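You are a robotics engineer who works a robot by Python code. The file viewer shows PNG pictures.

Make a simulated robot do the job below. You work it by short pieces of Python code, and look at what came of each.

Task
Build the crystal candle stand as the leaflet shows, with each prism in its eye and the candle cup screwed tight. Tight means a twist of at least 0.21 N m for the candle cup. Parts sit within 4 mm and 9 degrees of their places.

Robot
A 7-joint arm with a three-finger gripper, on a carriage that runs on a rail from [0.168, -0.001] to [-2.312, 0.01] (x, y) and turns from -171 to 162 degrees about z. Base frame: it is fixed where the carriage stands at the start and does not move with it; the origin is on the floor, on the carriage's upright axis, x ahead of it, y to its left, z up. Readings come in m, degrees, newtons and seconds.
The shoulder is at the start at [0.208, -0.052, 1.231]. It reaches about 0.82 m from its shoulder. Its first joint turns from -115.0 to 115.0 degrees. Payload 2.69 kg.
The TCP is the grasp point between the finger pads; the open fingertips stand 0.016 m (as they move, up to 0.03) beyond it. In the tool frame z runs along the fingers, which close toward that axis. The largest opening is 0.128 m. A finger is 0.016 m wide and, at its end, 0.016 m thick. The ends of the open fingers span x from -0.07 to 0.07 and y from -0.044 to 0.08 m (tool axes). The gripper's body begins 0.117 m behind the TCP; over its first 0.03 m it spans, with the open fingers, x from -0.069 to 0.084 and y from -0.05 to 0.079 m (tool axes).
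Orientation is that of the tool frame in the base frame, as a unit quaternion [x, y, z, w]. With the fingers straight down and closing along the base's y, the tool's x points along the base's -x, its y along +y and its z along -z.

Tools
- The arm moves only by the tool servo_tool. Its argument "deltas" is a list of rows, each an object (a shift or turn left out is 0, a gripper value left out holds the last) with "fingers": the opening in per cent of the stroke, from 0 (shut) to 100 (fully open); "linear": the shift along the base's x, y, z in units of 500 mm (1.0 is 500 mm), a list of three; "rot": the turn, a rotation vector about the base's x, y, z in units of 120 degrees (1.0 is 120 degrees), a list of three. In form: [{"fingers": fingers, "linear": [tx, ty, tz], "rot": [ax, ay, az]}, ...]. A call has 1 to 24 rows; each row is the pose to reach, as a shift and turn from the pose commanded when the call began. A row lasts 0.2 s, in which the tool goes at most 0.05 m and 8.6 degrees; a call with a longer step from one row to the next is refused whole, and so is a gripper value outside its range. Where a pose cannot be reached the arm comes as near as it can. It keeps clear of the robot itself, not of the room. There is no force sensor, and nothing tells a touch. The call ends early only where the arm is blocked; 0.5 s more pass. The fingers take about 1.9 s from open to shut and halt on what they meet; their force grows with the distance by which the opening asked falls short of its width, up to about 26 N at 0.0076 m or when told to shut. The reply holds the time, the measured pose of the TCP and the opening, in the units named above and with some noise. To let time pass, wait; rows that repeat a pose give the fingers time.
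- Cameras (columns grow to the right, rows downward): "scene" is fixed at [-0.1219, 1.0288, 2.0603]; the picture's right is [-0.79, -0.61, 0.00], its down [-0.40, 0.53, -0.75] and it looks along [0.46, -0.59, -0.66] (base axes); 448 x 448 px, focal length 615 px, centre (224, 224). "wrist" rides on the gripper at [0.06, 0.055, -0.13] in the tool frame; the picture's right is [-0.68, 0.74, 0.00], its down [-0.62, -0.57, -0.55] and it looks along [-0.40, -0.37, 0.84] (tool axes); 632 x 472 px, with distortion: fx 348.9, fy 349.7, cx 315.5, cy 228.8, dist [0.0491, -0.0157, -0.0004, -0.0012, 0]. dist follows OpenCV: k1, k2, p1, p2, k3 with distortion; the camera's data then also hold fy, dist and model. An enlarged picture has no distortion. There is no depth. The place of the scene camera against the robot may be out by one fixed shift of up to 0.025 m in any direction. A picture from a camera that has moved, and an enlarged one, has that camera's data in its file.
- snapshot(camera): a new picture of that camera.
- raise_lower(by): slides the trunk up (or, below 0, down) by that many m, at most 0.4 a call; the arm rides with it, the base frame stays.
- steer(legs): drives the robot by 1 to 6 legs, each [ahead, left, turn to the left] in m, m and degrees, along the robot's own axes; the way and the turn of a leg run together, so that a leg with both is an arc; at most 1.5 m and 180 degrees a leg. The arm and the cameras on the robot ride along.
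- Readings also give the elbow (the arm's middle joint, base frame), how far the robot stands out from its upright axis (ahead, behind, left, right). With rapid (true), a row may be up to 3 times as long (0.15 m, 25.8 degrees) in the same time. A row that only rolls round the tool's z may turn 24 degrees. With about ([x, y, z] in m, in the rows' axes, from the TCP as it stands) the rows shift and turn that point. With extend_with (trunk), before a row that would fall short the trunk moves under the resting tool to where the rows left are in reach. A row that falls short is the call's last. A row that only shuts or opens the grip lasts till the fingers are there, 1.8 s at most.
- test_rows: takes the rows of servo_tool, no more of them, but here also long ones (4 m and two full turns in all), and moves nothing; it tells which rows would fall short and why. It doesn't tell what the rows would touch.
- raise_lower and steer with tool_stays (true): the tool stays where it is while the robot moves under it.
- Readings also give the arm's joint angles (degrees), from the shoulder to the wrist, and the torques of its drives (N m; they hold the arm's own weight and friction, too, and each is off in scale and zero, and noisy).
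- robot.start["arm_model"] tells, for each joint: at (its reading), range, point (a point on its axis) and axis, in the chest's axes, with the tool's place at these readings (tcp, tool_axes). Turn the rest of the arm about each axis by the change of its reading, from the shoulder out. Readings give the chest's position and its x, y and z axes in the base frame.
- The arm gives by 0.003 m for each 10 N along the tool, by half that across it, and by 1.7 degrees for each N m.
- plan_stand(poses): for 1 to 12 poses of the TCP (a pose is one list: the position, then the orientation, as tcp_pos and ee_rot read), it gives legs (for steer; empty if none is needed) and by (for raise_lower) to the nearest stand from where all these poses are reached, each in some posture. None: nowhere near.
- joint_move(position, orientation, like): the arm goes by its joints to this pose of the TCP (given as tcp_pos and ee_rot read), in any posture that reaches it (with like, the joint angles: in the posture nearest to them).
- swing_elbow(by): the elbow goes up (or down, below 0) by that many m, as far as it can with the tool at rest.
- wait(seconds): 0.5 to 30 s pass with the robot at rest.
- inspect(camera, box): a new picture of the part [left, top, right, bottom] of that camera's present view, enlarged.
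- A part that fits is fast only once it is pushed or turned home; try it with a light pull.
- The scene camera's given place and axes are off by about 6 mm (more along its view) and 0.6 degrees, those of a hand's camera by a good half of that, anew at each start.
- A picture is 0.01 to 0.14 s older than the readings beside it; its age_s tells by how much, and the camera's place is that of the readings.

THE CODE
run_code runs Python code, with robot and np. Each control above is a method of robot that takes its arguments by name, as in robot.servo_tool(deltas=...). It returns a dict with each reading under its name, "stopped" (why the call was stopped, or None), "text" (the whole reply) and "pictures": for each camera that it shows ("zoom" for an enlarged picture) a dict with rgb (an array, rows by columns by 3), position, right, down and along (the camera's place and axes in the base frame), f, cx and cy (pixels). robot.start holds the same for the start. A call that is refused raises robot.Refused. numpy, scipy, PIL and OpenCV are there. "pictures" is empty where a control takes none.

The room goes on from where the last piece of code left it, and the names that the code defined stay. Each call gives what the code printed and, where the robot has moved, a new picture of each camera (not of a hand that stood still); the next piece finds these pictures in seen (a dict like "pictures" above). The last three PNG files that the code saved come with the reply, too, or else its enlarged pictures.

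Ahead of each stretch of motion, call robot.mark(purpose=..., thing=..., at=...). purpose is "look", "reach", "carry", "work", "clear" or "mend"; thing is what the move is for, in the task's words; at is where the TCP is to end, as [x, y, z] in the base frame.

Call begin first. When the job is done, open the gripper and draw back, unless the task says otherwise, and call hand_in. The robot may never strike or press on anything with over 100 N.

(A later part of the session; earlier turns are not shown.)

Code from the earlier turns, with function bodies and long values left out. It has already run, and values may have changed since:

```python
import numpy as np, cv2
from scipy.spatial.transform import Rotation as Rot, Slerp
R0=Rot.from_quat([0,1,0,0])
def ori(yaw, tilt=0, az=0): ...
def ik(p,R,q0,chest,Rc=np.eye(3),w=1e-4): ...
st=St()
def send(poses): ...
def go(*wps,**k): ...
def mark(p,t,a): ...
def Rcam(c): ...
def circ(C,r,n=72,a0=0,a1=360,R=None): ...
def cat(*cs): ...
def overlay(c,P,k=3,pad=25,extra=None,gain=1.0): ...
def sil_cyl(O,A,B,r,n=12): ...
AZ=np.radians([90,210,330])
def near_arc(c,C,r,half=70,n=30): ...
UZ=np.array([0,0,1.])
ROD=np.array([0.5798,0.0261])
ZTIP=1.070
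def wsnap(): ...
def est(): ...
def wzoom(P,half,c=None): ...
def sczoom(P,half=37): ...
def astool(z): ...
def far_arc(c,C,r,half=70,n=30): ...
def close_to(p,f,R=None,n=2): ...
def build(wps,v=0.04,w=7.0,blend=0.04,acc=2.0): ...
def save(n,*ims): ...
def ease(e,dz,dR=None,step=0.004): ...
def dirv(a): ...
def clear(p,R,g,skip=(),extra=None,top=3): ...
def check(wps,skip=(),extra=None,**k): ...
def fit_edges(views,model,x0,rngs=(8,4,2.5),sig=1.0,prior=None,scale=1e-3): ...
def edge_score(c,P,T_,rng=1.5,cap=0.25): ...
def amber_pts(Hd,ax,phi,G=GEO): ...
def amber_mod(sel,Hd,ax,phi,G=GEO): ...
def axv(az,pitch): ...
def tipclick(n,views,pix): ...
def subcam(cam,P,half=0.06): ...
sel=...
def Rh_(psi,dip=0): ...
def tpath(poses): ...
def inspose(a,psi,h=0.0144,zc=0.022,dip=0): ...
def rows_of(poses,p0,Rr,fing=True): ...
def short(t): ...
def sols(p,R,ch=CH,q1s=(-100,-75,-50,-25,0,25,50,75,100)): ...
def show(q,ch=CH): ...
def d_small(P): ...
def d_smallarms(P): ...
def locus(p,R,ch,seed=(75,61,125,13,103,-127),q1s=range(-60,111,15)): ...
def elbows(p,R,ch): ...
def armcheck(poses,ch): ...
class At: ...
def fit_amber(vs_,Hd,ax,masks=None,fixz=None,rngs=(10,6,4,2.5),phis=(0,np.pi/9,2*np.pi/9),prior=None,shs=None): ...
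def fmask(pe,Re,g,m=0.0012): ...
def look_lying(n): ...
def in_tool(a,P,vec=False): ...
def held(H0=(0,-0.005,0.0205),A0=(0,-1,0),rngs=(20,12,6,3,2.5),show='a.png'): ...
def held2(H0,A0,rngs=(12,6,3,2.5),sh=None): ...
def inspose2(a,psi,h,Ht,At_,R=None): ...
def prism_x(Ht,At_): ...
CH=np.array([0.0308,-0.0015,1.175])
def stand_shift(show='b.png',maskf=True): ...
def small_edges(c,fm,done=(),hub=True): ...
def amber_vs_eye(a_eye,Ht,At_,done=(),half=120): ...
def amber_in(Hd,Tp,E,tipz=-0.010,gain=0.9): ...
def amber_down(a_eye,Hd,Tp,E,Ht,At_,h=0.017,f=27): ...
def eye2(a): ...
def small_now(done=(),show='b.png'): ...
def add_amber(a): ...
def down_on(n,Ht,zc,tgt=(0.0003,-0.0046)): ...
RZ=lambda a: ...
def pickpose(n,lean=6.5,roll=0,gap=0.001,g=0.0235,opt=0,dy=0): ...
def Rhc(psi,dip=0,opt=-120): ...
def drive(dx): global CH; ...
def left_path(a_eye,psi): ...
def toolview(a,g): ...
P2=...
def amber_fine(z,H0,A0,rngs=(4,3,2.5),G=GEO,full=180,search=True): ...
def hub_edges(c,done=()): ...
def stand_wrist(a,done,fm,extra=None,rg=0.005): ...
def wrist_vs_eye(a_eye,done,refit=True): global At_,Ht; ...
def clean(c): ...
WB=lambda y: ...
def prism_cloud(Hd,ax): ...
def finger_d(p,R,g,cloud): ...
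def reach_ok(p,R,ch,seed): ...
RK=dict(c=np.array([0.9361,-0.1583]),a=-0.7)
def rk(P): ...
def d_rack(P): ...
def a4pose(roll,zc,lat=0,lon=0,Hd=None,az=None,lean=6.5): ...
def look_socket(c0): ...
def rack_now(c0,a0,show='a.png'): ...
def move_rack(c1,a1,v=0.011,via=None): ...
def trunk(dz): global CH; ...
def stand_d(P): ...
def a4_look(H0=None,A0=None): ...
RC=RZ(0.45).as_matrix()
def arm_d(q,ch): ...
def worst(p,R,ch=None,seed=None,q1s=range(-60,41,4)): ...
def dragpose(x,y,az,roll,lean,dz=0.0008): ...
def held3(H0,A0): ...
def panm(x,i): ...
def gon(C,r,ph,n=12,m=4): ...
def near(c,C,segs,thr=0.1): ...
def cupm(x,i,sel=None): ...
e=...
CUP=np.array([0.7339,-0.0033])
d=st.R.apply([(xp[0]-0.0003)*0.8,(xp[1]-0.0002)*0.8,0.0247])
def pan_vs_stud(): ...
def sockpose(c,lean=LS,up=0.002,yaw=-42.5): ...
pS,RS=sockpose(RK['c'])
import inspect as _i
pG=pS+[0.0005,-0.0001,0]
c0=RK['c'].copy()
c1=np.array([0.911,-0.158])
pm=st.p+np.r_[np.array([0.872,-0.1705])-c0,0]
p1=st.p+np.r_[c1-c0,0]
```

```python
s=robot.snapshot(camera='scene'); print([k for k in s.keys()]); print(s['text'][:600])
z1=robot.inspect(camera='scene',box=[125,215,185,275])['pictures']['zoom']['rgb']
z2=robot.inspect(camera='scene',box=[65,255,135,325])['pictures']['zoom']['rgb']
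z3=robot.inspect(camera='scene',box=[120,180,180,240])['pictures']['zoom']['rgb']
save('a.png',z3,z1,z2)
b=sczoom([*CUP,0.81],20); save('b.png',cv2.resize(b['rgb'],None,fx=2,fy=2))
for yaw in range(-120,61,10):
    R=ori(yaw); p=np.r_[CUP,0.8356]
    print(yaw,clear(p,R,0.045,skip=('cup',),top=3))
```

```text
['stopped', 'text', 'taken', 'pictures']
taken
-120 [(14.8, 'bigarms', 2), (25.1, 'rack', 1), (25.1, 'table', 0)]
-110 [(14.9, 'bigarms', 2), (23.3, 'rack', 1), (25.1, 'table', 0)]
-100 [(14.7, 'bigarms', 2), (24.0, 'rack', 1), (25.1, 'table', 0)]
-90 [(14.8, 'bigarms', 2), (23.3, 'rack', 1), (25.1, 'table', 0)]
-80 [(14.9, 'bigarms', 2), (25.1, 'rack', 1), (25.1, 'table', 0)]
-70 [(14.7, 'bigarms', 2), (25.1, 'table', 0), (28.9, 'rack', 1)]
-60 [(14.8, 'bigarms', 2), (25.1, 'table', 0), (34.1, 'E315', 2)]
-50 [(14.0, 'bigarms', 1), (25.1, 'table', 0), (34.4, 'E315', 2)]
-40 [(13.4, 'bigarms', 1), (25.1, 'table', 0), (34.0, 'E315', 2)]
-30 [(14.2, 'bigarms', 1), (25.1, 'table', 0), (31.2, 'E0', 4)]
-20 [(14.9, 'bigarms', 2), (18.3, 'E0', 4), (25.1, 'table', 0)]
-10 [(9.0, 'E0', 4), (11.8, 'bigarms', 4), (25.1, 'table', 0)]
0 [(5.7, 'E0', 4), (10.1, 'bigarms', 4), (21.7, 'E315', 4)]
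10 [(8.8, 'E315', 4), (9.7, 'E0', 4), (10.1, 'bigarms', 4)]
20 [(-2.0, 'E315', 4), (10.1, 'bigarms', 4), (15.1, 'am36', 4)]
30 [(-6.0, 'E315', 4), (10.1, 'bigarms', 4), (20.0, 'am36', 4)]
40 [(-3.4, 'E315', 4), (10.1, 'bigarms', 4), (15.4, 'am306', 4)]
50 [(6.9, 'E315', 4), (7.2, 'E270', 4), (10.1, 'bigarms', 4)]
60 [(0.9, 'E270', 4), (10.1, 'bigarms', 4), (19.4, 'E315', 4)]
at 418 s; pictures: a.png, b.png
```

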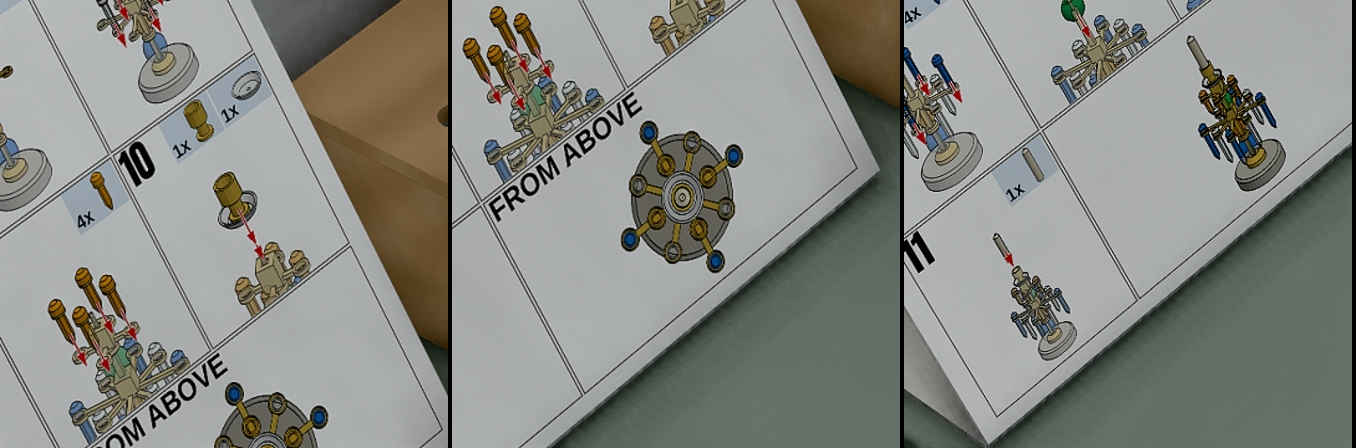

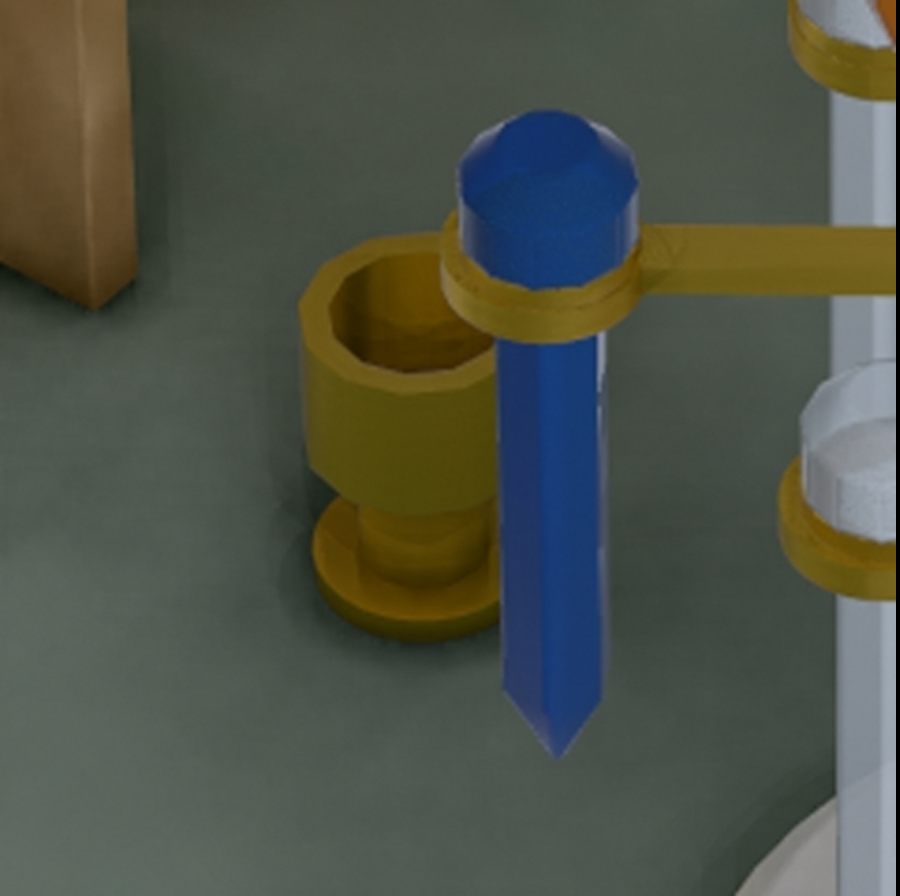

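```python
RCU=ori(-43.8); pCU=np.r_[CUP,0.8356]
pa=st.p+dirv(167.5)*0.045+UZ*0.016
W=[(pa,RS,None,0.02,0.02),(np.array([0.765,-0.035,0.94]),RCU,36,0.04,0.05),(pCU+[0,0,0.04],RCU,36,0.025)]
with At(st.p,st.R,38):
    check(W)
    poses=build(W)
q=np.array(st.last['joint angles'])
for p,R,f in poses+[(pCU,RCU,30)]:
    q,e1,e2=ik(p,R,q,CH,RC); print(p.round(3),q.round(0),arm_d(q,CH))
print(worst(pCU,RCU,seed=q))
print(short(tpath([(p,R) for p,R,f in poses]+[(pCU,RCU)])))
```

```text
clearance [(3.3, 'rack', 0, [0.904, -0.158, 0.914]), (4.2, 'socket', 0, [0.891, -0.155, 0.919]), (13.4, 'candle', 0, [0.871, -0.149, 0.926]), (14.3, 'bigarms', 1, [0.734, -0.003, 0.876])]
[ 0.904 -0.158  0.914] [-11.  32.  71.  38. -18.  71.   2.] 109
[ 0.891 -0.155  0.919] [-16.  38.  68.  43. -17.  69.   1.] 115
[ 0.871 -0.149  0.926] [-22.  46.  64.  50. -15.  65.   0.] 126
[ 0.853 -0.136  0.93 ] [-27.  51.  62.  55. -15.  64.   1.] 136
[ 0.829 -0.109  0.933] [-32.  55.  58.  61. -16.  64.   2.] 146
[ 0.805 -0.081  0.935] [-37.  59.  56.  66. -16.  64.   5.] 158
[ 0.783 -0.056  0.936] [-41.  61.  54.  70. -17.  64.   6.] 165
[ 0.766 -0.037  0.929] [-44.  63.  53.  74. -17.  62.   8.] 167
[ 0.753 -0.023  0.914] [-48.  66.  53.  77. -15.  58.  10.] 152
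[ 0.743 -0.013  0.895] [-51.  69.  55.  79. -14.  53.  12.] 134
[ 0.736 -0.006  0.88 ] [-53.  71.  56.  81. -13.  50.  13.] 121
[ 0.734 -0.003  0.876] [-54.  71.  56.  81. -13.  49.  14.] 117
[ 0.734 -0.003  0.836] [-54.  71.  62.  80. -12.  44.  15.] 91
[(-60, 72, 86), (-56, 77, 90), (-52, 81, 92), (-48, 85, 93), (-44, 89, 94), (-40, 92, 94), (-36, 95, 94), (-32, 98, 95), (-28, 100, 95), (-24, 102, 95), (-20, 104, 95), (-16, 106, 95), (-12, 107, 95), (-8, 108, 95), (-4, 108, 95), (0, 108, 95), (4, 108, 95), (8, 108, 95), (12, 107, 95), (16, 106, 95), (20, 105, 95), (24, 103, 95), (28, 101, 95), (32, 99, 95), (36, 96, 94), (40, 93, 94)]
every row is in reach
at 418 s; pictures: scene, wrist
```

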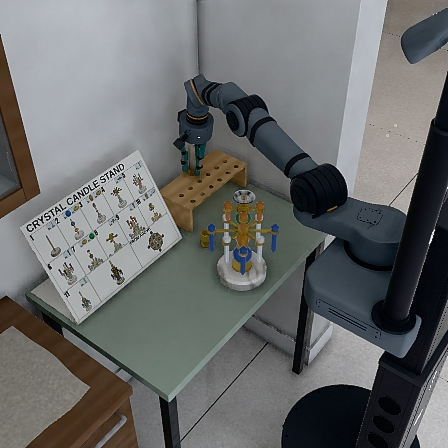

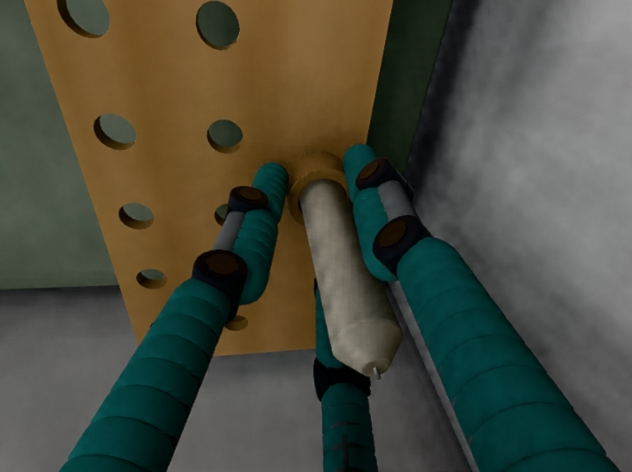

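```python
armcheck([(p,R) for p,R,f in poses[::2]]+[(pCU,RCU)],CH)
mark('clear','rack',pa)
r=send([(st.p.copy(),st.R,39.0)])
mark('reach','candle cup',pCU)
r=go(*W)
a=wzoom(np.r_[CUP,0.82],80); save('a.png',a['rgb'],sczoom(np.r_[CUP,0.85],37)['rgb'])
x=rack_now(RK['c'].copy(),RK['a'],show='b.png')
```

```text
worst elbow-wall mm [213, 209, 222, 242, 257, 267, 270]
t 419.0 tcp [ 0.9089 -0.1589  0.9119] err mm [ 0.9 -0.4 -0.6] rot err [-0.11  0.18  0.23] grip 0.0497 stopped None
   q [-8.6, 28.6, 72.8, 35.7, -18.9, 72.7, 2.0] tau [-0.57, 0.88, -18.19, -5.73, 0.11, -0.34, -0.02] chest [0.1592, -0.0012, 1.1776]
t 421.9 tcp [ 0.7351 -0.0017  0.8756] err mm [1.2 1.6 0. ] rot err [0.19 0.17 0.01] grip 0.0456 stopped None
   q [-55.4, 73.2, 57.8, 78.6, -13.3, 51.1, 12.9] tau [0.4, 0.69, -15.86, -4.68, -0.09, -0.02, -0.04] chest [0.1601, -0.0008, 1.1766]
socket [ 0.9089 -0.1586] turn 0.1 from the start mm [-29.4  -0.8] 0.05
at 422 s; pictures: scene, wrist, a.png, b.png
```

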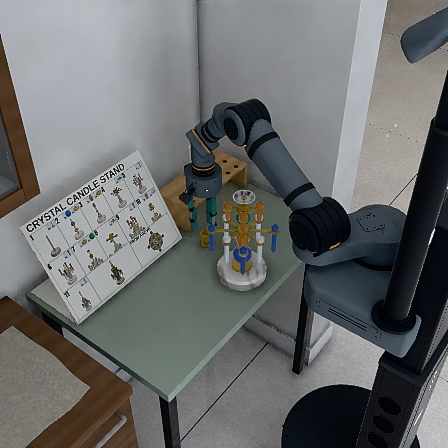

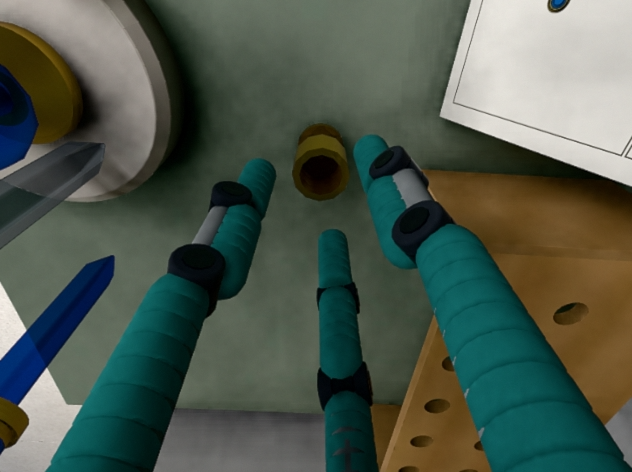

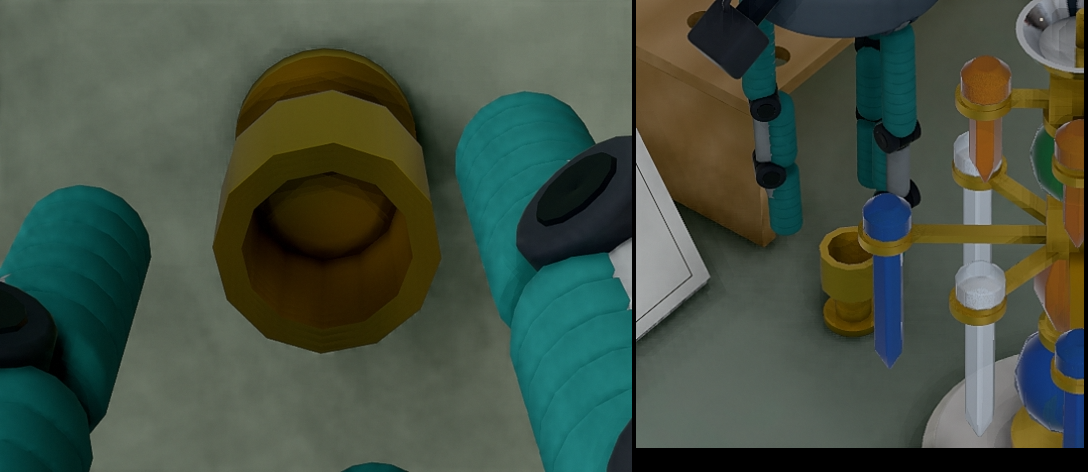

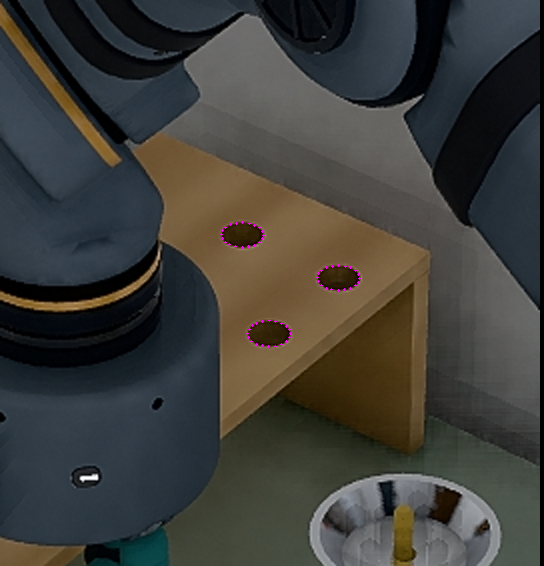

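```python
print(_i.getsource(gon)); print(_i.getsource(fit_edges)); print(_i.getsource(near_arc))
a=wzoom(np.r_[CUP,0.82],53); t=astool(a); Rw=Rcam(a)*Rcam(t).inv(); pw=a['position']-Rw.apply(t['position'])
def cupm(x,i):
    C=np.array([x[0],x[1],x[2]]); ph=np.degrees(x[3]*30)
    P2,T2=gon(C-UZ*0.0221,0.016,ph); d=a['position'][:2]-C[:2]; d/=np.linalg.norm(d)
    return cat(gon(C,0.016,ph),gon(C,0.0119,ph),(P2[sel],T2[sel]),near_arc(a,C-UZ*0.0424,0.015,60,20))
P2,_=gon(np.r_[CUP,0.80],0.016,1.2); d=a['position'][:2]-CUP; d/=np.linalg.norm(d); sel=((P2[:,:2]-CUP)@d)>0.008
x,e=fit_edges([a],cupm,[*CUP,0.8269,np.radians(1.2)/30],rngs=(20,10,5,2.5),prior=lambda x:np.r_[(x[2]-0.8269)/0.0005])
print(x[:3],np.degrees(x[3]*30),e,'cam tcp',pw,'yaw',(Rw*R0.inv()).as_euler('zyx',degrees=True),'rel',(x[:3]-pw)*1000)
save('a.png',overlay(a,cupm(x,0)[0],2,pad=40,gain=1.6))
```

```text
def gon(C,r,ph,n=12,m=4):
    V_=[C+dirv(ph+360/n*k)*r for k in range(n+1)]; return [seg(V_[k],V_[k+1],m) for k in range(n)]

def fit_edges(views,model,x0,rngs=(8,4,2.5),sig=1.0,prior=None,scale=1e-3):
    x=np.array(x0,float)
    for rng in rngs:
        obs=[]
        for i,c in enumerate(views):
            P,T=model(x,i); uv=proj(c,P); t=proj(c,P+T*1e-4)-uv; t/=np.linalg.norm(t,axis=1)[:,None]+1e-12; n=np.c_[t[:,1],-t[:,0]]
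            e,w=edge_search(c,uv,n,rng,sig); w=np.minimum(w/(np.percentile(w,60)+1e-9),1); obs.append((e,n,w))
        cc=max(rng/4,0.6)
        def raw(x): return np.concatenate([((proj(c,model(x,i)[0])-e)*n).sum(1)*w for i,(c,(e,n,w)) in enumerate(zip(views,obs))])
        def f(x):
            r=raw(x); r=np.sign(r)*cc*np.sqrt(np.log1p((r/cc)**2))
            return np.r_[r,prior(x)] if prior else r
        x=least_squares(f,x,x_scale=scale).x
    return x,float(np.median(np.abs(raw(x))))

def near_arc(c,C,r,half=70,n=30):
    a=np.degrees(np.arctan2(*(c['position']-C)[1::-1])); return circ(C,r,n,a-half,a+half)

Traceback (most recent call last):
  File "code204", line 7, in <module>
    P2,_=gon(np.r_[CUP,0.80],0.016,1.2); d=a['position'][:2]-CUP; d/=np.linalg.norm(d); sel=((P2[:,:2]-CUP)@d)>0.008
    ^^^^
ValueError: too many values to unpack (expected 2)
at 422 s; pictures: 1341_zoom.png
```

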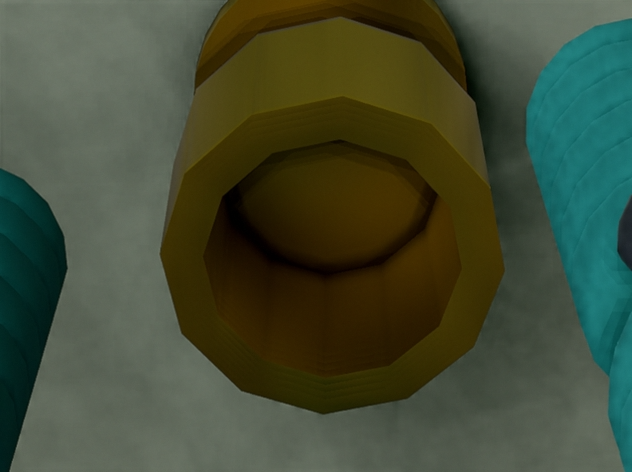

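```python
a=wzoom(np.r_[CUP,0.812],66); t=astool(a); Rw=Rcam(a)*Rcam(t).inv(); pw=a['position']-Rw.apply(t['position'])
G=lambda *k,**kw: cat(*gon(*k,**kw))
P2,_=G(np.r_[CUP,0.80],0.016,1.2); d=a['position'][:2]-CUP; d/=np.linalg.norm(d); sel=((P2[:,:2]-CUP)@d)>0.008
def cupm(x,i):
    C=np.array([x[0],x[1],x[2]]); ph=np.degrees(x[3]*30)
    P2,T2=G(C-UZ*0.0221,0.016,ph)
    return cat(G(C,0.016,ph),G(C,0.0119,ph),(P2[sel],T2[sel]),near_arc(a,C-UZ*0.0424,0.015,60,20))
x,e=fit_edges([a],cupm,[*CUP,0.8269,np.radians(1.2)/30],rngs=(14,8,4,2.5),prior=lambda x:np.r_[(x[2]-0.8269)/0.0005])
print(x[:3],np.degrees(x[3]*30),e,'cam tcp',pw,'yaw',(Rw*R0.inv()).as_euler('zyx',degrees=True),'rel',(x[:3]-pw)*1000)
save('a.png',overlay(a,cupm(x,0)[0],2,pad=40,gain=1.6))
```

```text
[ 0.7352 -0.0028  0.8262] 1.2256376248431342 0.20888979809688404 cam tcp [ 0.7351 -0.0024  0.874 ] yaw [-43.5746   0.2703   0.1321] rel [  0.0553  -0.4266 -47.7899]
at 422 s; pictures: a.png
```

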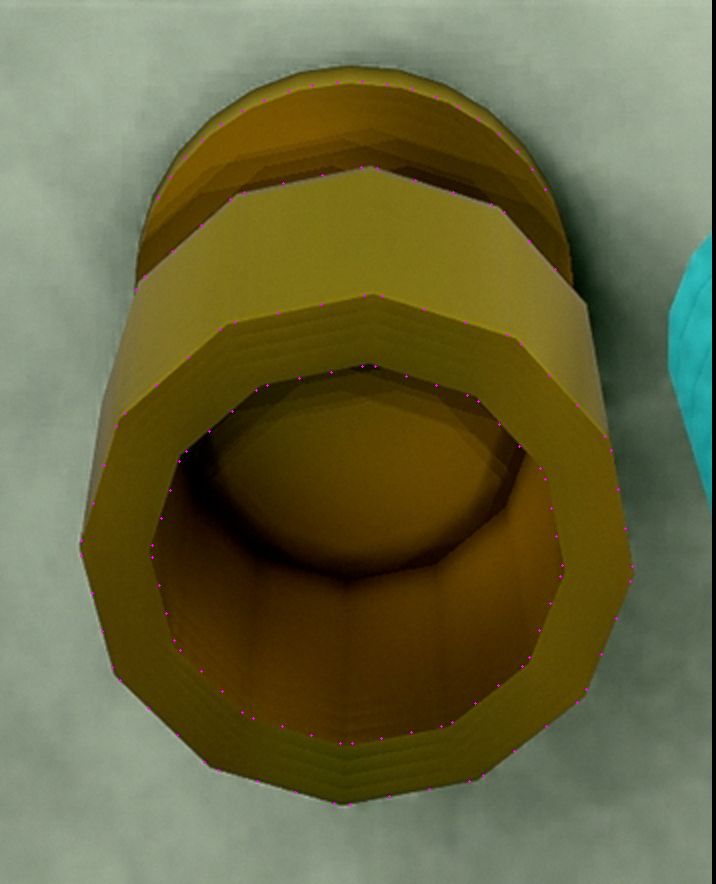

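```python
pg=np.r_[st.p[:2]+[0.0,-0.0003],0.8328]
check([(pg,RCU,33,0.015)])
r=go((pg,RCU,33,0.015),acc=1.5)
r=close_to(pg,17.5)
def cup_tool(x0=None,half=85,show='a.png',rngs=(14,8,4,2.5),free=True):
    pe,Re=est(); g=st.last['grip_width']
    x0=np.array([0,0,0.0059,0,0,np.radians(15)/30]) if x0 is None else np.array(x0)
    a=wzoom(pe+Re.apply([0,0,0.02]),half); t=toolview(a,g); o=t['position']
    P0,T0=G(np.zeros(3),0.016,0); P1,T1=G(np.zeros(3),0.0119,0)
    def m0(x):
        Rr=Rot.from_rotvec([x[3]*30,x[4]*30,0])*Rot.from_euler('z',x[5]*30); C=np.array(x[:3])
        Pf,Tf=circ(np.array([0,0,0.0424]),0.015,72)
        P=np.vstack([P0,P1,P0+[0,0,0.0221],Pf,Pf+[0,0,0.004]]); T=np.vstack([T0,T1,T0,Tf,Tf]); return Rr.apply(P)+C,Rr.apply(T)
    P,_=m0(x0); d=o[:2]/np.linalg.norm(o[:2]); n0=len(P0)
    ok=np.array([t['fm'](t,p,None) for p in P]); lo=np.arange(len(P))>=2*n0
    ok&=~lo|((P[:,:2]@d)>0.009)
    m=lambda x,i: tuple(q[ok] for q in m0(x))
    x,e=fit_edges([t],m,x0,rngs=rngs,prior=lambda x:np.r_[(x[2]-x0[2])/0.002,x[3:5]/(0.003 if free else 1e-5)])
    foot=np.array(x[:3])+Rot.from_rotvec([x[3]*30,x[4]*30,0]).apply([0,0,0.0464])
    print('cup top in tool',(x[:3]*1000).round(2),'tilt',np.degrees(x[3:5]*30).round(2),'phase',np.degrees(x[5]*30).round(2),'foot',(foot*1000).round(2),round(e,2))
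    if show: save(show,overlay(t,m(x,0)[0],2,pad=40,gain=1.6))
    return x,foot
print(np.degrees(AZ))
xc,foot=cup_tool()
```

```text
clearance [(4.9, 'cup', 0, [0.734, -0.004, 0.833]), (13.0, 'bigarms', 2, [0.734, -0.004, 0.833])]
t 423.4 tcp [ 0.7348 -0.0041  0.8331] err mm [ 0.9 -0.5  0.3] rot err [0.13 0.32 0.26] grip 0.0427 stopped None
   q [-54.7, 72.6, 63.9, 77.0, -12.0, 45.9, 14.3] tau [-0.69, 0.86, -15.93, -3.95, 0.0, 0.04, -0.07] chest [0.16, -0.0006, 1.1767]
t 424.8 tcp [ 0.7346 -0.004   0.8336] err mm [ 0.7 -0.4  0.8] rot err [0.13 0.32 0.26] grip 0.0305 stopped None
   q [-54.8, 72.8, 63.8, 77.1, -11.9, 45.8, 14.2] tau [-0.33, 0.19, -15.95, -4.3, 0.0, -0.06, -0.01] chest [0.1599, -0.0006, 1.1767]
[ 90. 210. 330.]
cup top in tool [0.   0.79 5.58] tilt [ 0.14 -0.42] phase 13.91 foot [-0.34  0.67 51.98] 0.25
at 425 s; pictures: scene, wrist, a.png
```

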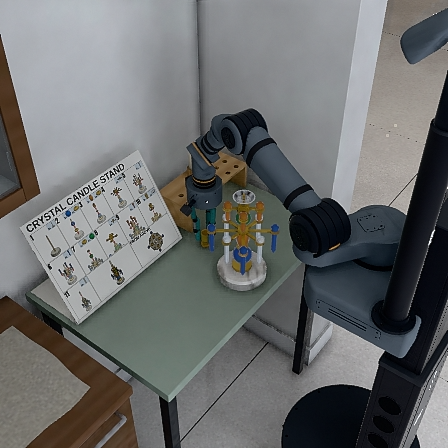

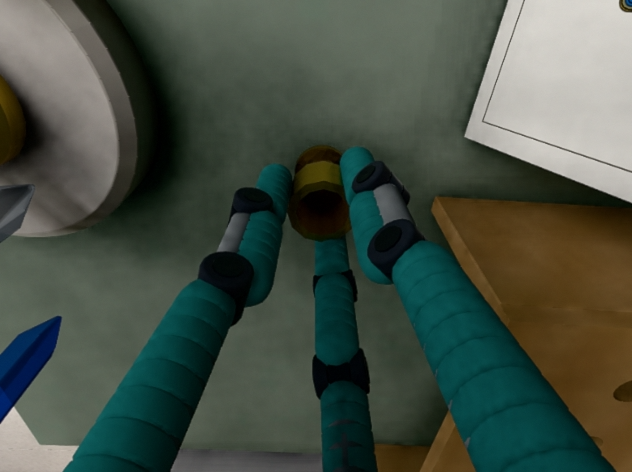

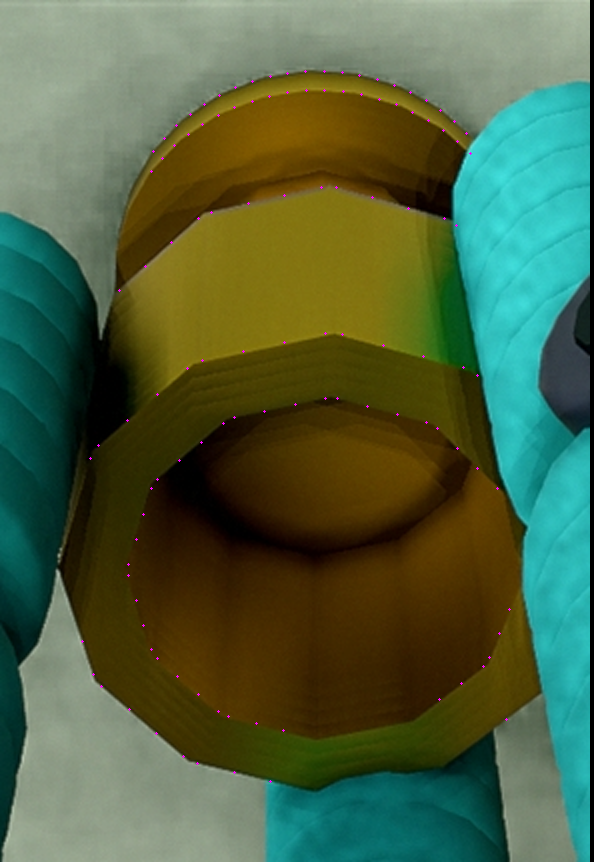

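```python
CUPX=np.array([[0,0,0.017,0.0195,9],[0,0,0.038,0.012,9]]+[[0.012*np.cos(k*np.pi/4),0.012*np.sin(k*np.pi/4),0.049,0.004,9] for k in range(8)])
YA=88
pH=np.r_[ROD,ZTIP+0.045+0.052]
W=[(np.r_[st.p[:2]+[0.004,0],0.93],ori(-43.8),None,0.03,0.03),(np.r_[0.735,-0.002,1.06],ori(-5),None,0.04,0.06),(np.r_[0.67,0.01,1.175],ori(40),None,0.04,0.05),(pH,ori(YA),None,0.03)]
check(W,skip=('cup',),extra=CUPX,w=8)
poses=build(W,w=8); print(len(poses))
q=np.array(st.last['joint angles'])
for p,R,f in poses[::2]+[poses[-1]]:
    q,e1,e2=ik(p,R,q,CH,RC); print(p.round(3),q.round(0),arm_d(q,CH))
print(short(tpath([(p,R) for p,R,f in poses[::2]+[poses[-1]]])))
armcheck([(p,R) for p,R,f in poses[::3]+[poses[-1]]],CH)
```

```text
clearance [(6.7, 'table', 9, [0.734, -0.004, 0.84]), (14.3, 'bigarms', 1, [0.734, -0.004, 0.84]), (44.6, 'rod', 9, [0.584, 0.025, 1.167]), (46.3, 'rack', 9, [0.736, -0.004, 0.892])]
22
[ 0.734 -0.004  0.84 ] [-55.  73.  62.  78. -12.  46.  14.] 93
[ 0.736 -0.004  0.892] [-55.  72.  55.  79. -14.  53.  13.] 127
[ 0.737 -0.003  0.948] [-53.  70.  48.  80. -17.  62.   5.] 168
[ 0.736 -0.003  1.002] [-49.  66.  41.  80. -19.  70. -13.] 182
[ 0.73  -0.001  1.05 ] [-46.  62.  34.  80. -22.  78. -31.] 175
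[0.714 0.002 1.095] [-43.  59.  27.  81. -25.  86. -49.] 170
[0.692 0.006 1.136] [-41.  56.  20.  82. -28.  93. -68.] 165
[0.669 0.01  1.161] [-39.  55.  14.  85. -29.  97. -85.] 163
[0.64  0.015 1.171] [ -39.   55.    8.   91.  -29.   97. -102.] 163
[0.609 0.021 1.17 ] [ -40.   56.    2.   99.  -28.   94. -117.] 163
[0.584 0.025 1.167] [ -40.   57.   -3.  105.  -28.   93. -131.] 163
[0.58  0.026 1.167] [ -40.   57.   -4.  106.  -28.   93. -133.] 163
every row is in reach
worst elbow-wall mm [270, 267, 266, 265, 267, 270, 276, 280, 280]
at 425 s; pictures: scene, wrist
```

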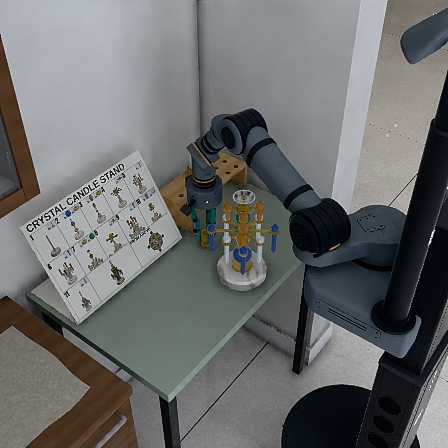

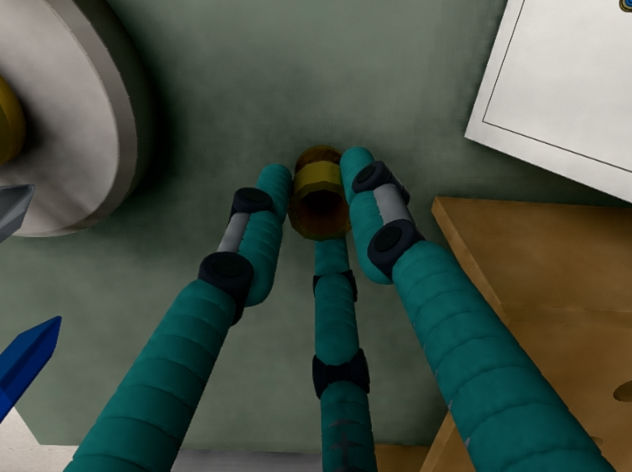

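```python
mark('carry','candle cup',np.r_[ROD,ZTIP+0.052])
r=send(poses)
xc,foot=cup_tool(xc)
a=wzoom(np.r_[ROD,1.08],70); b=sczoom([*ROD,1.10],25)
save('b.png',a['rgb'],b['rgb'])
```

```text
t 430.0 tcp [0.5796 0.0268 1.1674] err mm [-0.2  0.7  0.4] rot err [-0.09 -0.24  0.22] grip 0.0305 stopped None
   q [-39.4, 57.0, -4.1, 107.0, -27.3, 91.6, -132.5] tau [-0.45, 0.54, -6.32, -5.93, 0.0, 0.03, -0.01] chest [0.1587, -0.0002, 1.1751]
cup top in tool [0.1  0.78 5.36] tilt [ 0.11 -0.41] phase 13.99 foot [-0.24  0.69 51.76] 0.18
at 430 s; pictures: scene, wrist, a.png, b.png
```

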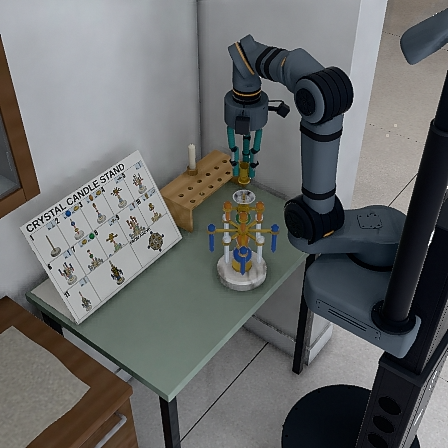

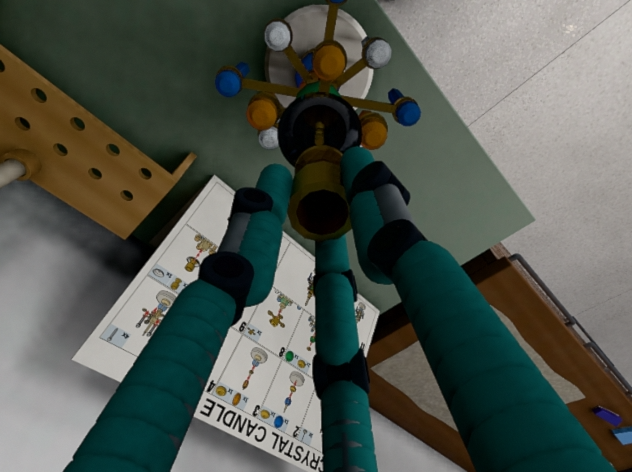

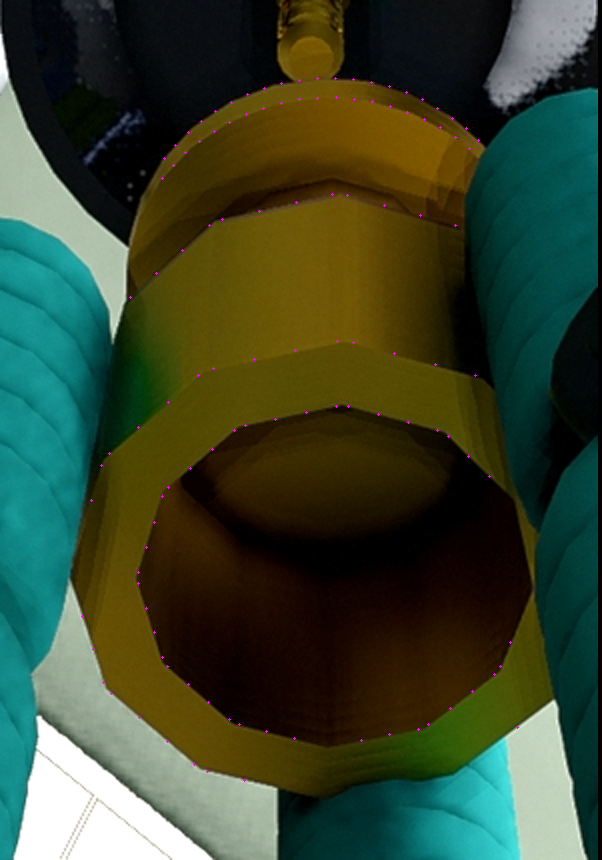

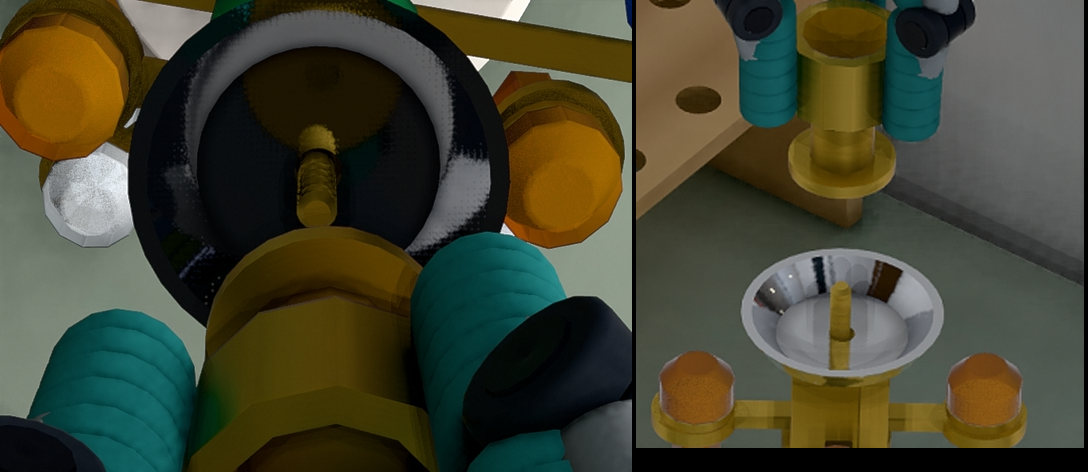

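```python
def wrist_pose(a):
    t=astool(a); Rw=Rcam(a)*Rcam(t).inv(); return a['position']-Rw.apply(t['position']),Rw
a=wzoom(np.r_[ROD,1.063],53); pw,Rw=wrist_pose(a); Fw=pw+Rw.apply(foot); print('foot (wrist frame)',Fw,'axis',Rw.apply(Rot.from_rotvec([xc[3]*30,xc[4]*30,0]).apply(UZ)))
def studm(x,i):
    C=np.array([x[0],x[1],0]); return cat(circ(C+UZ*ZTIP,0.002,30),sil_cyl(a['position'],C+UZ*1.056,C+UZ*1.068,0.003,10),far_arc(a,C+UZ*(ZTIP-0.001),0.003,70,14))
_,dx,dy=max((edge_score(a,*studm(ROD+[dx,dy],0),1.0,0.5),dx,dy) for dx in np.arange(-0.003,0.0031,0.0002) for dy in np.arange(-0.003,0.0031,0.0002))
s,e=fit_edges([a],studm,ROD+[dx,dy],rngs=(4,2.5)); print('stud',s,e,'foot-stud',(Fw[:2]-s)*1000)
def panm(x,i): return cat(near_arc(a,np.r_[x[:2],x[2]],0.0289,100,60))
xp_,e=fit_edges([a],panm,[*s,1.060],rngs=(10,5,2.5),prior=lambda x:np.r_[(x[2]-1.060)/0.0001]); print('pan',xp_,e,'pan-stud',(xp_[:2]-s)*1000)
b=sczoom([*ROD,1.10],25); meas_p,meas_R=est(); Fe=meas_p+meas_R.apply(foot)
def footm(x,i):
    C=np.array(x[:3]); return cat(near_arc(b,C,0.015,85,40),near_arc(b,C+UZ*0.004,0.015,115,50),sil_cyl(b['position'],C+UZ*0.008,C+UZ*0.02,0.0087,8))
f_,e=fit_edges([b],footm,Fe,rngs=(8,4,2.5),prior=lambda x:np.r_[((x-Fe)@b['along'])/0.0003]); print('scene foot',f_,e,Fe)
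def studs(x,i):
    C=np.array([x[0],x[1],0]); return cat(sil_cyl(b['position'],C+UZ*1.054,C+UZ*1.068,0.003,14),far_arc(b,C+UZ*x[2],0.002,50,8))
s2,e=fit_edges([b],studs,[0.5794,0.0259,ZTIP],rngs=(4,2.5),prior=lambda x:np.r_[((x-[0.5794,0.0259,ZTIP])@b['along'])/0.0001]); print('scene stud',s2,e)
dv_=ROD-b['position'][:2]; dv_/=np.linalg.norm(dv_); us=np.array([-dv_[1],dv_[0]]); dw=ROD-a['position'][:2]; dw/=np.linalg.norm(dw); uw=np.array([-dw[1],dw[0]])
print('us',us,'uw',uw,'scene side',(f_[:2]-s2[:2])@us*1000,'scene along',(f_[:2]-s2[:2])@dv_*1000,'wrist side',(Fw[:2]-s)@uw*1000,'off',np.linalg.solve([us,uw],[(f_[:2]-s2[:2])@us,(Fw[:2]-s)@uw])*1000)
save('a.png',overlay(a,np.vstack([studm(s,0)[0],panm(xp_,0)[0]]),2,pad=20,gain=2))
save('b.png',overlay(b,np.vstack([footm(f_,0)[0],studs(s2,0)[0]]),4,pad=20,gain=1.3))
```

```text
foot (wrist frame) [0.5799 0.028  1.1145] axis [ 0.0065  0.0053 -1.    ]
stud [0.5801 0.0266] 0.24537789635006266 foot-stud [-0.1891  1.4616]
pan [0.5795 0.0264 1.0601] 0.31039836489121464 pan-stud [-0.548  -0.2122]
scene foot [0.5786 0.0279 1.1141] 0.16570617665982748 [0.5795 0.0275 1.1151]
scene stud [0.5791 0.0261 1.0696] 0.254471533794998
us [0.8186 0.5744] uw [-0.7241  0.6896] scene side 0.6417368279619899 scene along -1.7500255638578437 wrist side 1.1448860111119936 off [-0.2194  1.4298]
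at 430 s; pictures: a.png, b.png
```

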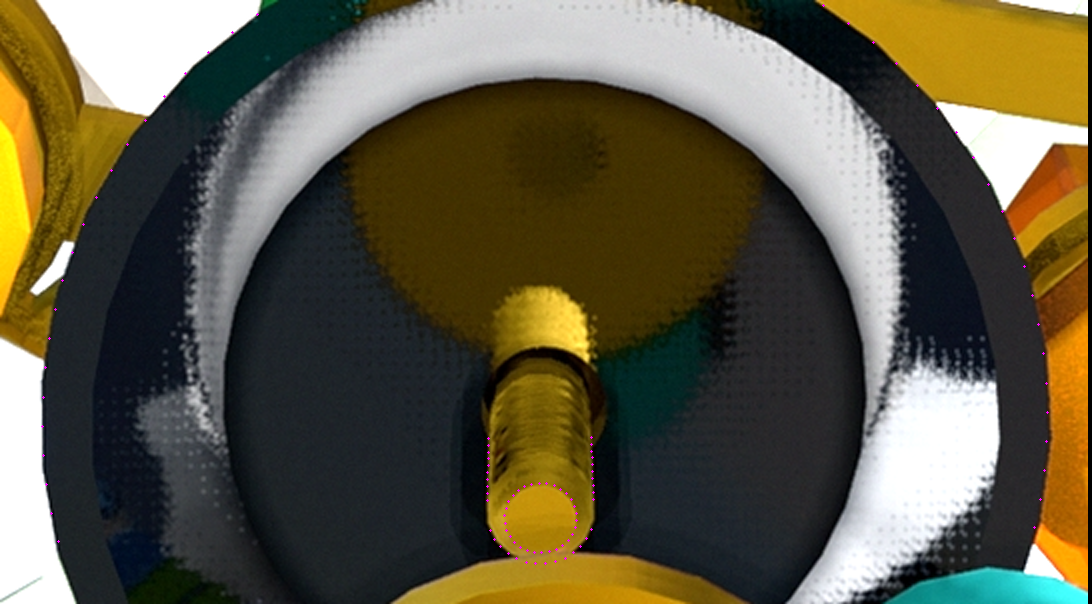

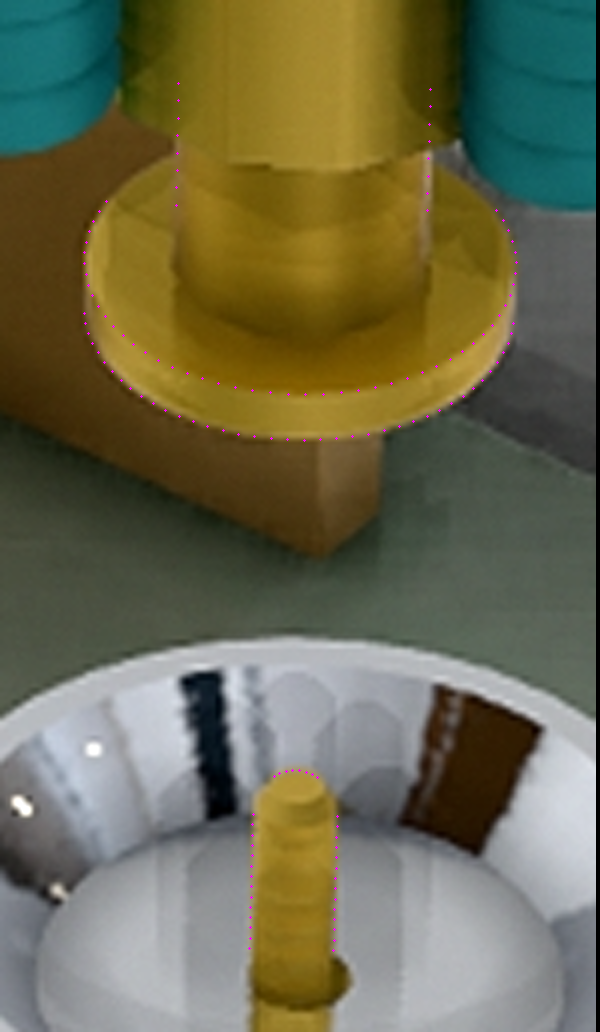

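```python
PANOFF=xp_[:2]-s; STUDS=s2[:2].copy()
bp=sczoom([*ROD,1.075],25)
xq,e=fit_edges([bp],lambda x,i: cat(circ(x,0.0289,90)),[*(STUDS+PANOFF),1.060],rngs=(6,4,2.5),prior=lambda x:np.r_[(x[2]-1.060)/0.00005]); PANS=xq.copy(); print('scene pan',PANS,e)
def cup_vs_stud(show=True):
    a=wzoom(np.r_[ROD,1.06],100); pw,Rw=wrist_pose(a); Fw=pw+Rw.apply(foot); fm=fmask(pw,Rw,st.last['grip_width'],0.002)
    P0,_=near_arc(a,np.r_[ROD,1.06],0.0289,100,80); ok=np.array([fm(a,p,None) for p in P0]); an=np.degrees(np.arctan2(*(a['position'][:2]-ROD)[::-1]))
    pm=lambda x,i: tuple(q[ok] for q in circ(np.r_[x[:2],1.0601],0.0289,80,an-100,an+100))
    _,dx,dy=max((edge_score(a,*pm(ROD+[dx,dy],0),1.5,0.3),dx,dy) for dx in np.arange(-0.003,0.0031,0.0004) for dy in np.arange(-0.003,0.0031,0.0004))
    xp_,e=fit_edges([a],pm,ROD+[dx,dy],rngs=(4,2.5)); s=xp_-PANOFF
    b=sczoom([*ROD,1.075],25); fm2=fmask(pw,Rw,st.last['grip_width'],0.002)
    def fm0(x):
        C=np.array(x[:3]); return cat(near_arc(b,C,0.015,85,40),near_arc(b,C+UZ*0.004,0.015,115,50))
    F0=Fw+np.r_[STUDS-ROD,-0.0004]; ok2=np.array([fm2(b,p,None) for p in fm0(F0)[0]]); fm_=lambda x,i: tuple(q[ok2] for q in fm0(x))
    f_,e2=fit_edges([b],fm_,F0,rngs=(8,4,2.5),prior=lambda x:np.r_[((x-F0)@b['along'])/0.0003])
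    ok3=np.array([fm2(b,p,None) for p in near_arc(b,PANS,0.0289,130,80)[0]]); pm2=lambda x,i: tuple(q[ok3] for q in near_arc(b,np.r_[x[:2],PANS[2]],0.0289,130,80))
    p2,e3=fit_edges([b],pm2,PANS[:2],rngs=(6,4,2.5))
    dw=ROD-a['position'][:2]; dw/=np.linalg.norm(dw); uw=np.array([-dw[1],dw[0]])
    print('wrist: foot',Fw.round(4),'stud',s.round(4),'off',((Fw[:2]-s)*1000).round(2),round(e,2),'| scene: foot',f_.round(4),'side off',round((f_[:2]-STUDS)@us*1000,2),'pan moved',((p2-PANS[:2])*1000).round(2),round(e2,2),round(e3,2))
    off=Fw[:2]-s
    if abs(np.linalg.det([us,uw]))>0.5: off=np.linalg.solve([us,uw],[(f_[:2]-STUDS-(p2-PANS[:2]))@us,(Fw[:2]-s)@uw]); print('  combined off mm',(off*1000).round(2))
    if show: save('a.png',overlay(a,pm(xp_,0)[0],2,pad=30,gain=1.8),overlay(b,np.vstack([fm_(f_,0)[0],pm2(p2,0)[0]]),3,pad=40,gain=1.3))
    return off,Fw,f_
p1=st.p+[0.0002,-0.0013,-0.0425]
r=go((p1,None,None,0.015),acc=1.5)
off,Fw,f_=cup_vs_stud()
```

```text
scene pan [0.5787 0.0255 1.06  ] 0.2092993837138849
t 431.5 tcp [0.5805 0.0241 1.1243] err mm [ 0.5 -0.7 -0.2] rot err [-0.09 -0.24  0.22] grip 0.0305 stopped None
   q [-40.5, 59.0, -2.1, 115.4, -22.3, 78.4, -128.3] tau [-0.31, 0.41, -6.74, -5.83, -0.06, 0.06, -0.04] chest [0.159, -0.0002, 1.1751]
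wrist: foot [0.5791 0.0259 1.0718] stud [0.5798 0.0266] off [-0.71 -0.7 ] 0.23 | scene: foot [0.5782 0.0256 1.0714] side off -1.04 pan moved [-0.06  0.06] 0.26 0.17
  combined off mm [-0.75 -0.73]
at 431 s; pictures: scene, wrist, a.png
```

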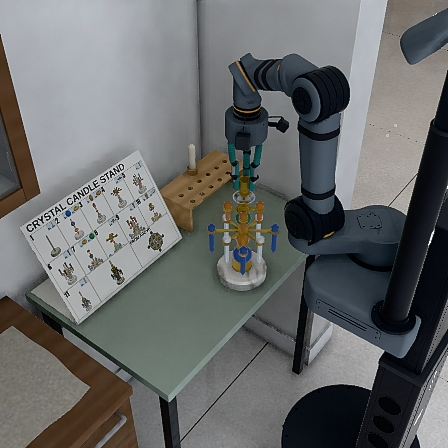

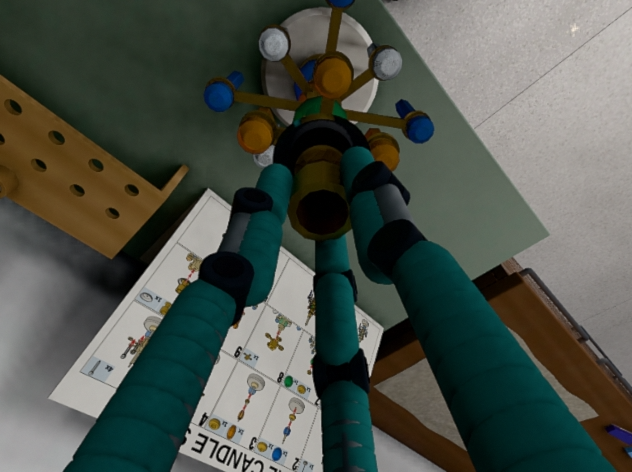

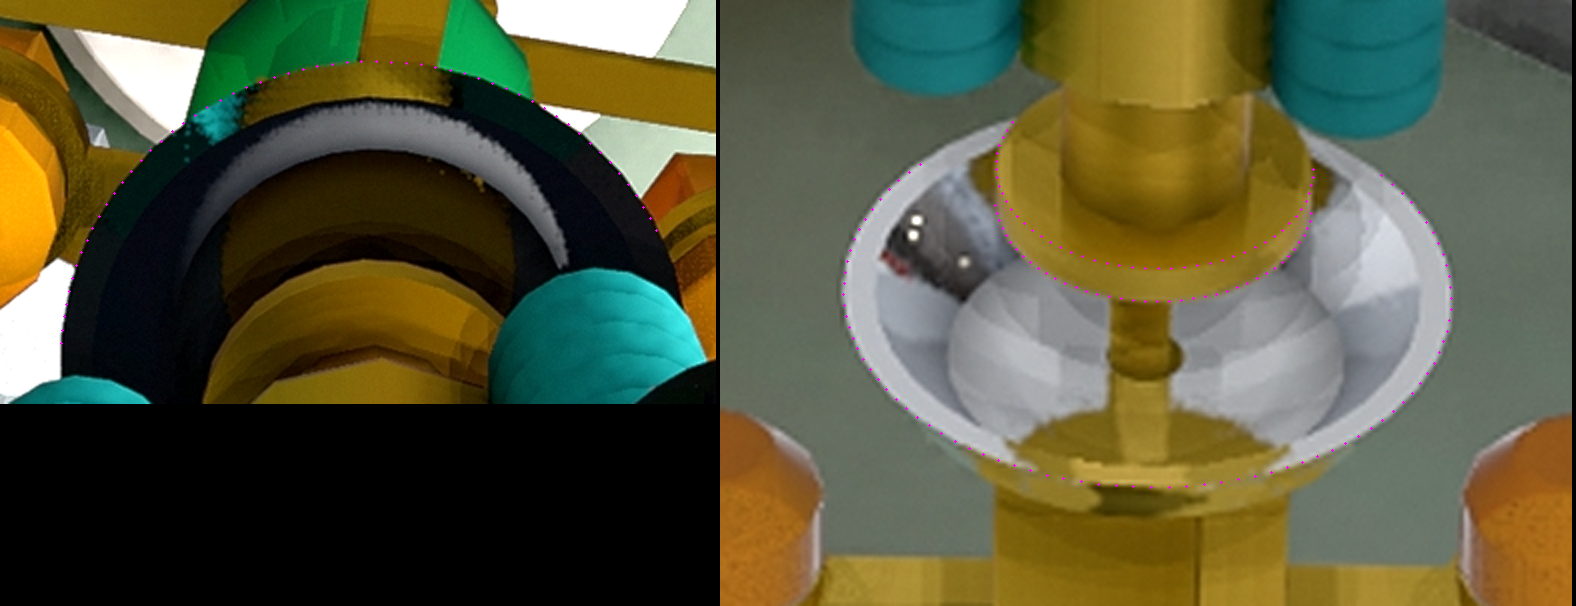

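```python
ZOFF=st.p[2]-(Fw[2]+f_[2])/2; print('zoff',ZOFF)
r=ease(off*0.8,0.004,step=0.002)
off,Fw,f_=cup_vs_stud(); print('held back mm',((Fw[2]+f_[2])/2+ZOFF-st.p[2])*1000)
```

```text
zoff 0.05292191872685348
t 432.6 tcp [0.5821 0.0257 1.1203] err mm [ 1.5  0.3 -0.2] rot err [-0.09 -0.24  0.22] grip 0.0305 stopped None
   q [-40.7, 58.9, -1.6, 115.8, -22.0, 77.5, -127.7] tau [-0.19, 0.4, -6.42, -5.65, 0.03, -0.13, -0.01] chest [0.1591, -0.0002, 1.1751]
wrist: foot [0.5799 0.0273 1.0683] stud [0.5793 0.0271] off [0.59 0.2 ] 0.15 | scene: foot [0.5793 0.0267 1.0685] side off 0.49 pan moved [-0.05  0.05] 0.21 0.17
  combined off mm [0.52 0.13]
held back mm 0.8464819119602396
at 433 s; pictures: scene, wrist, a.png
```

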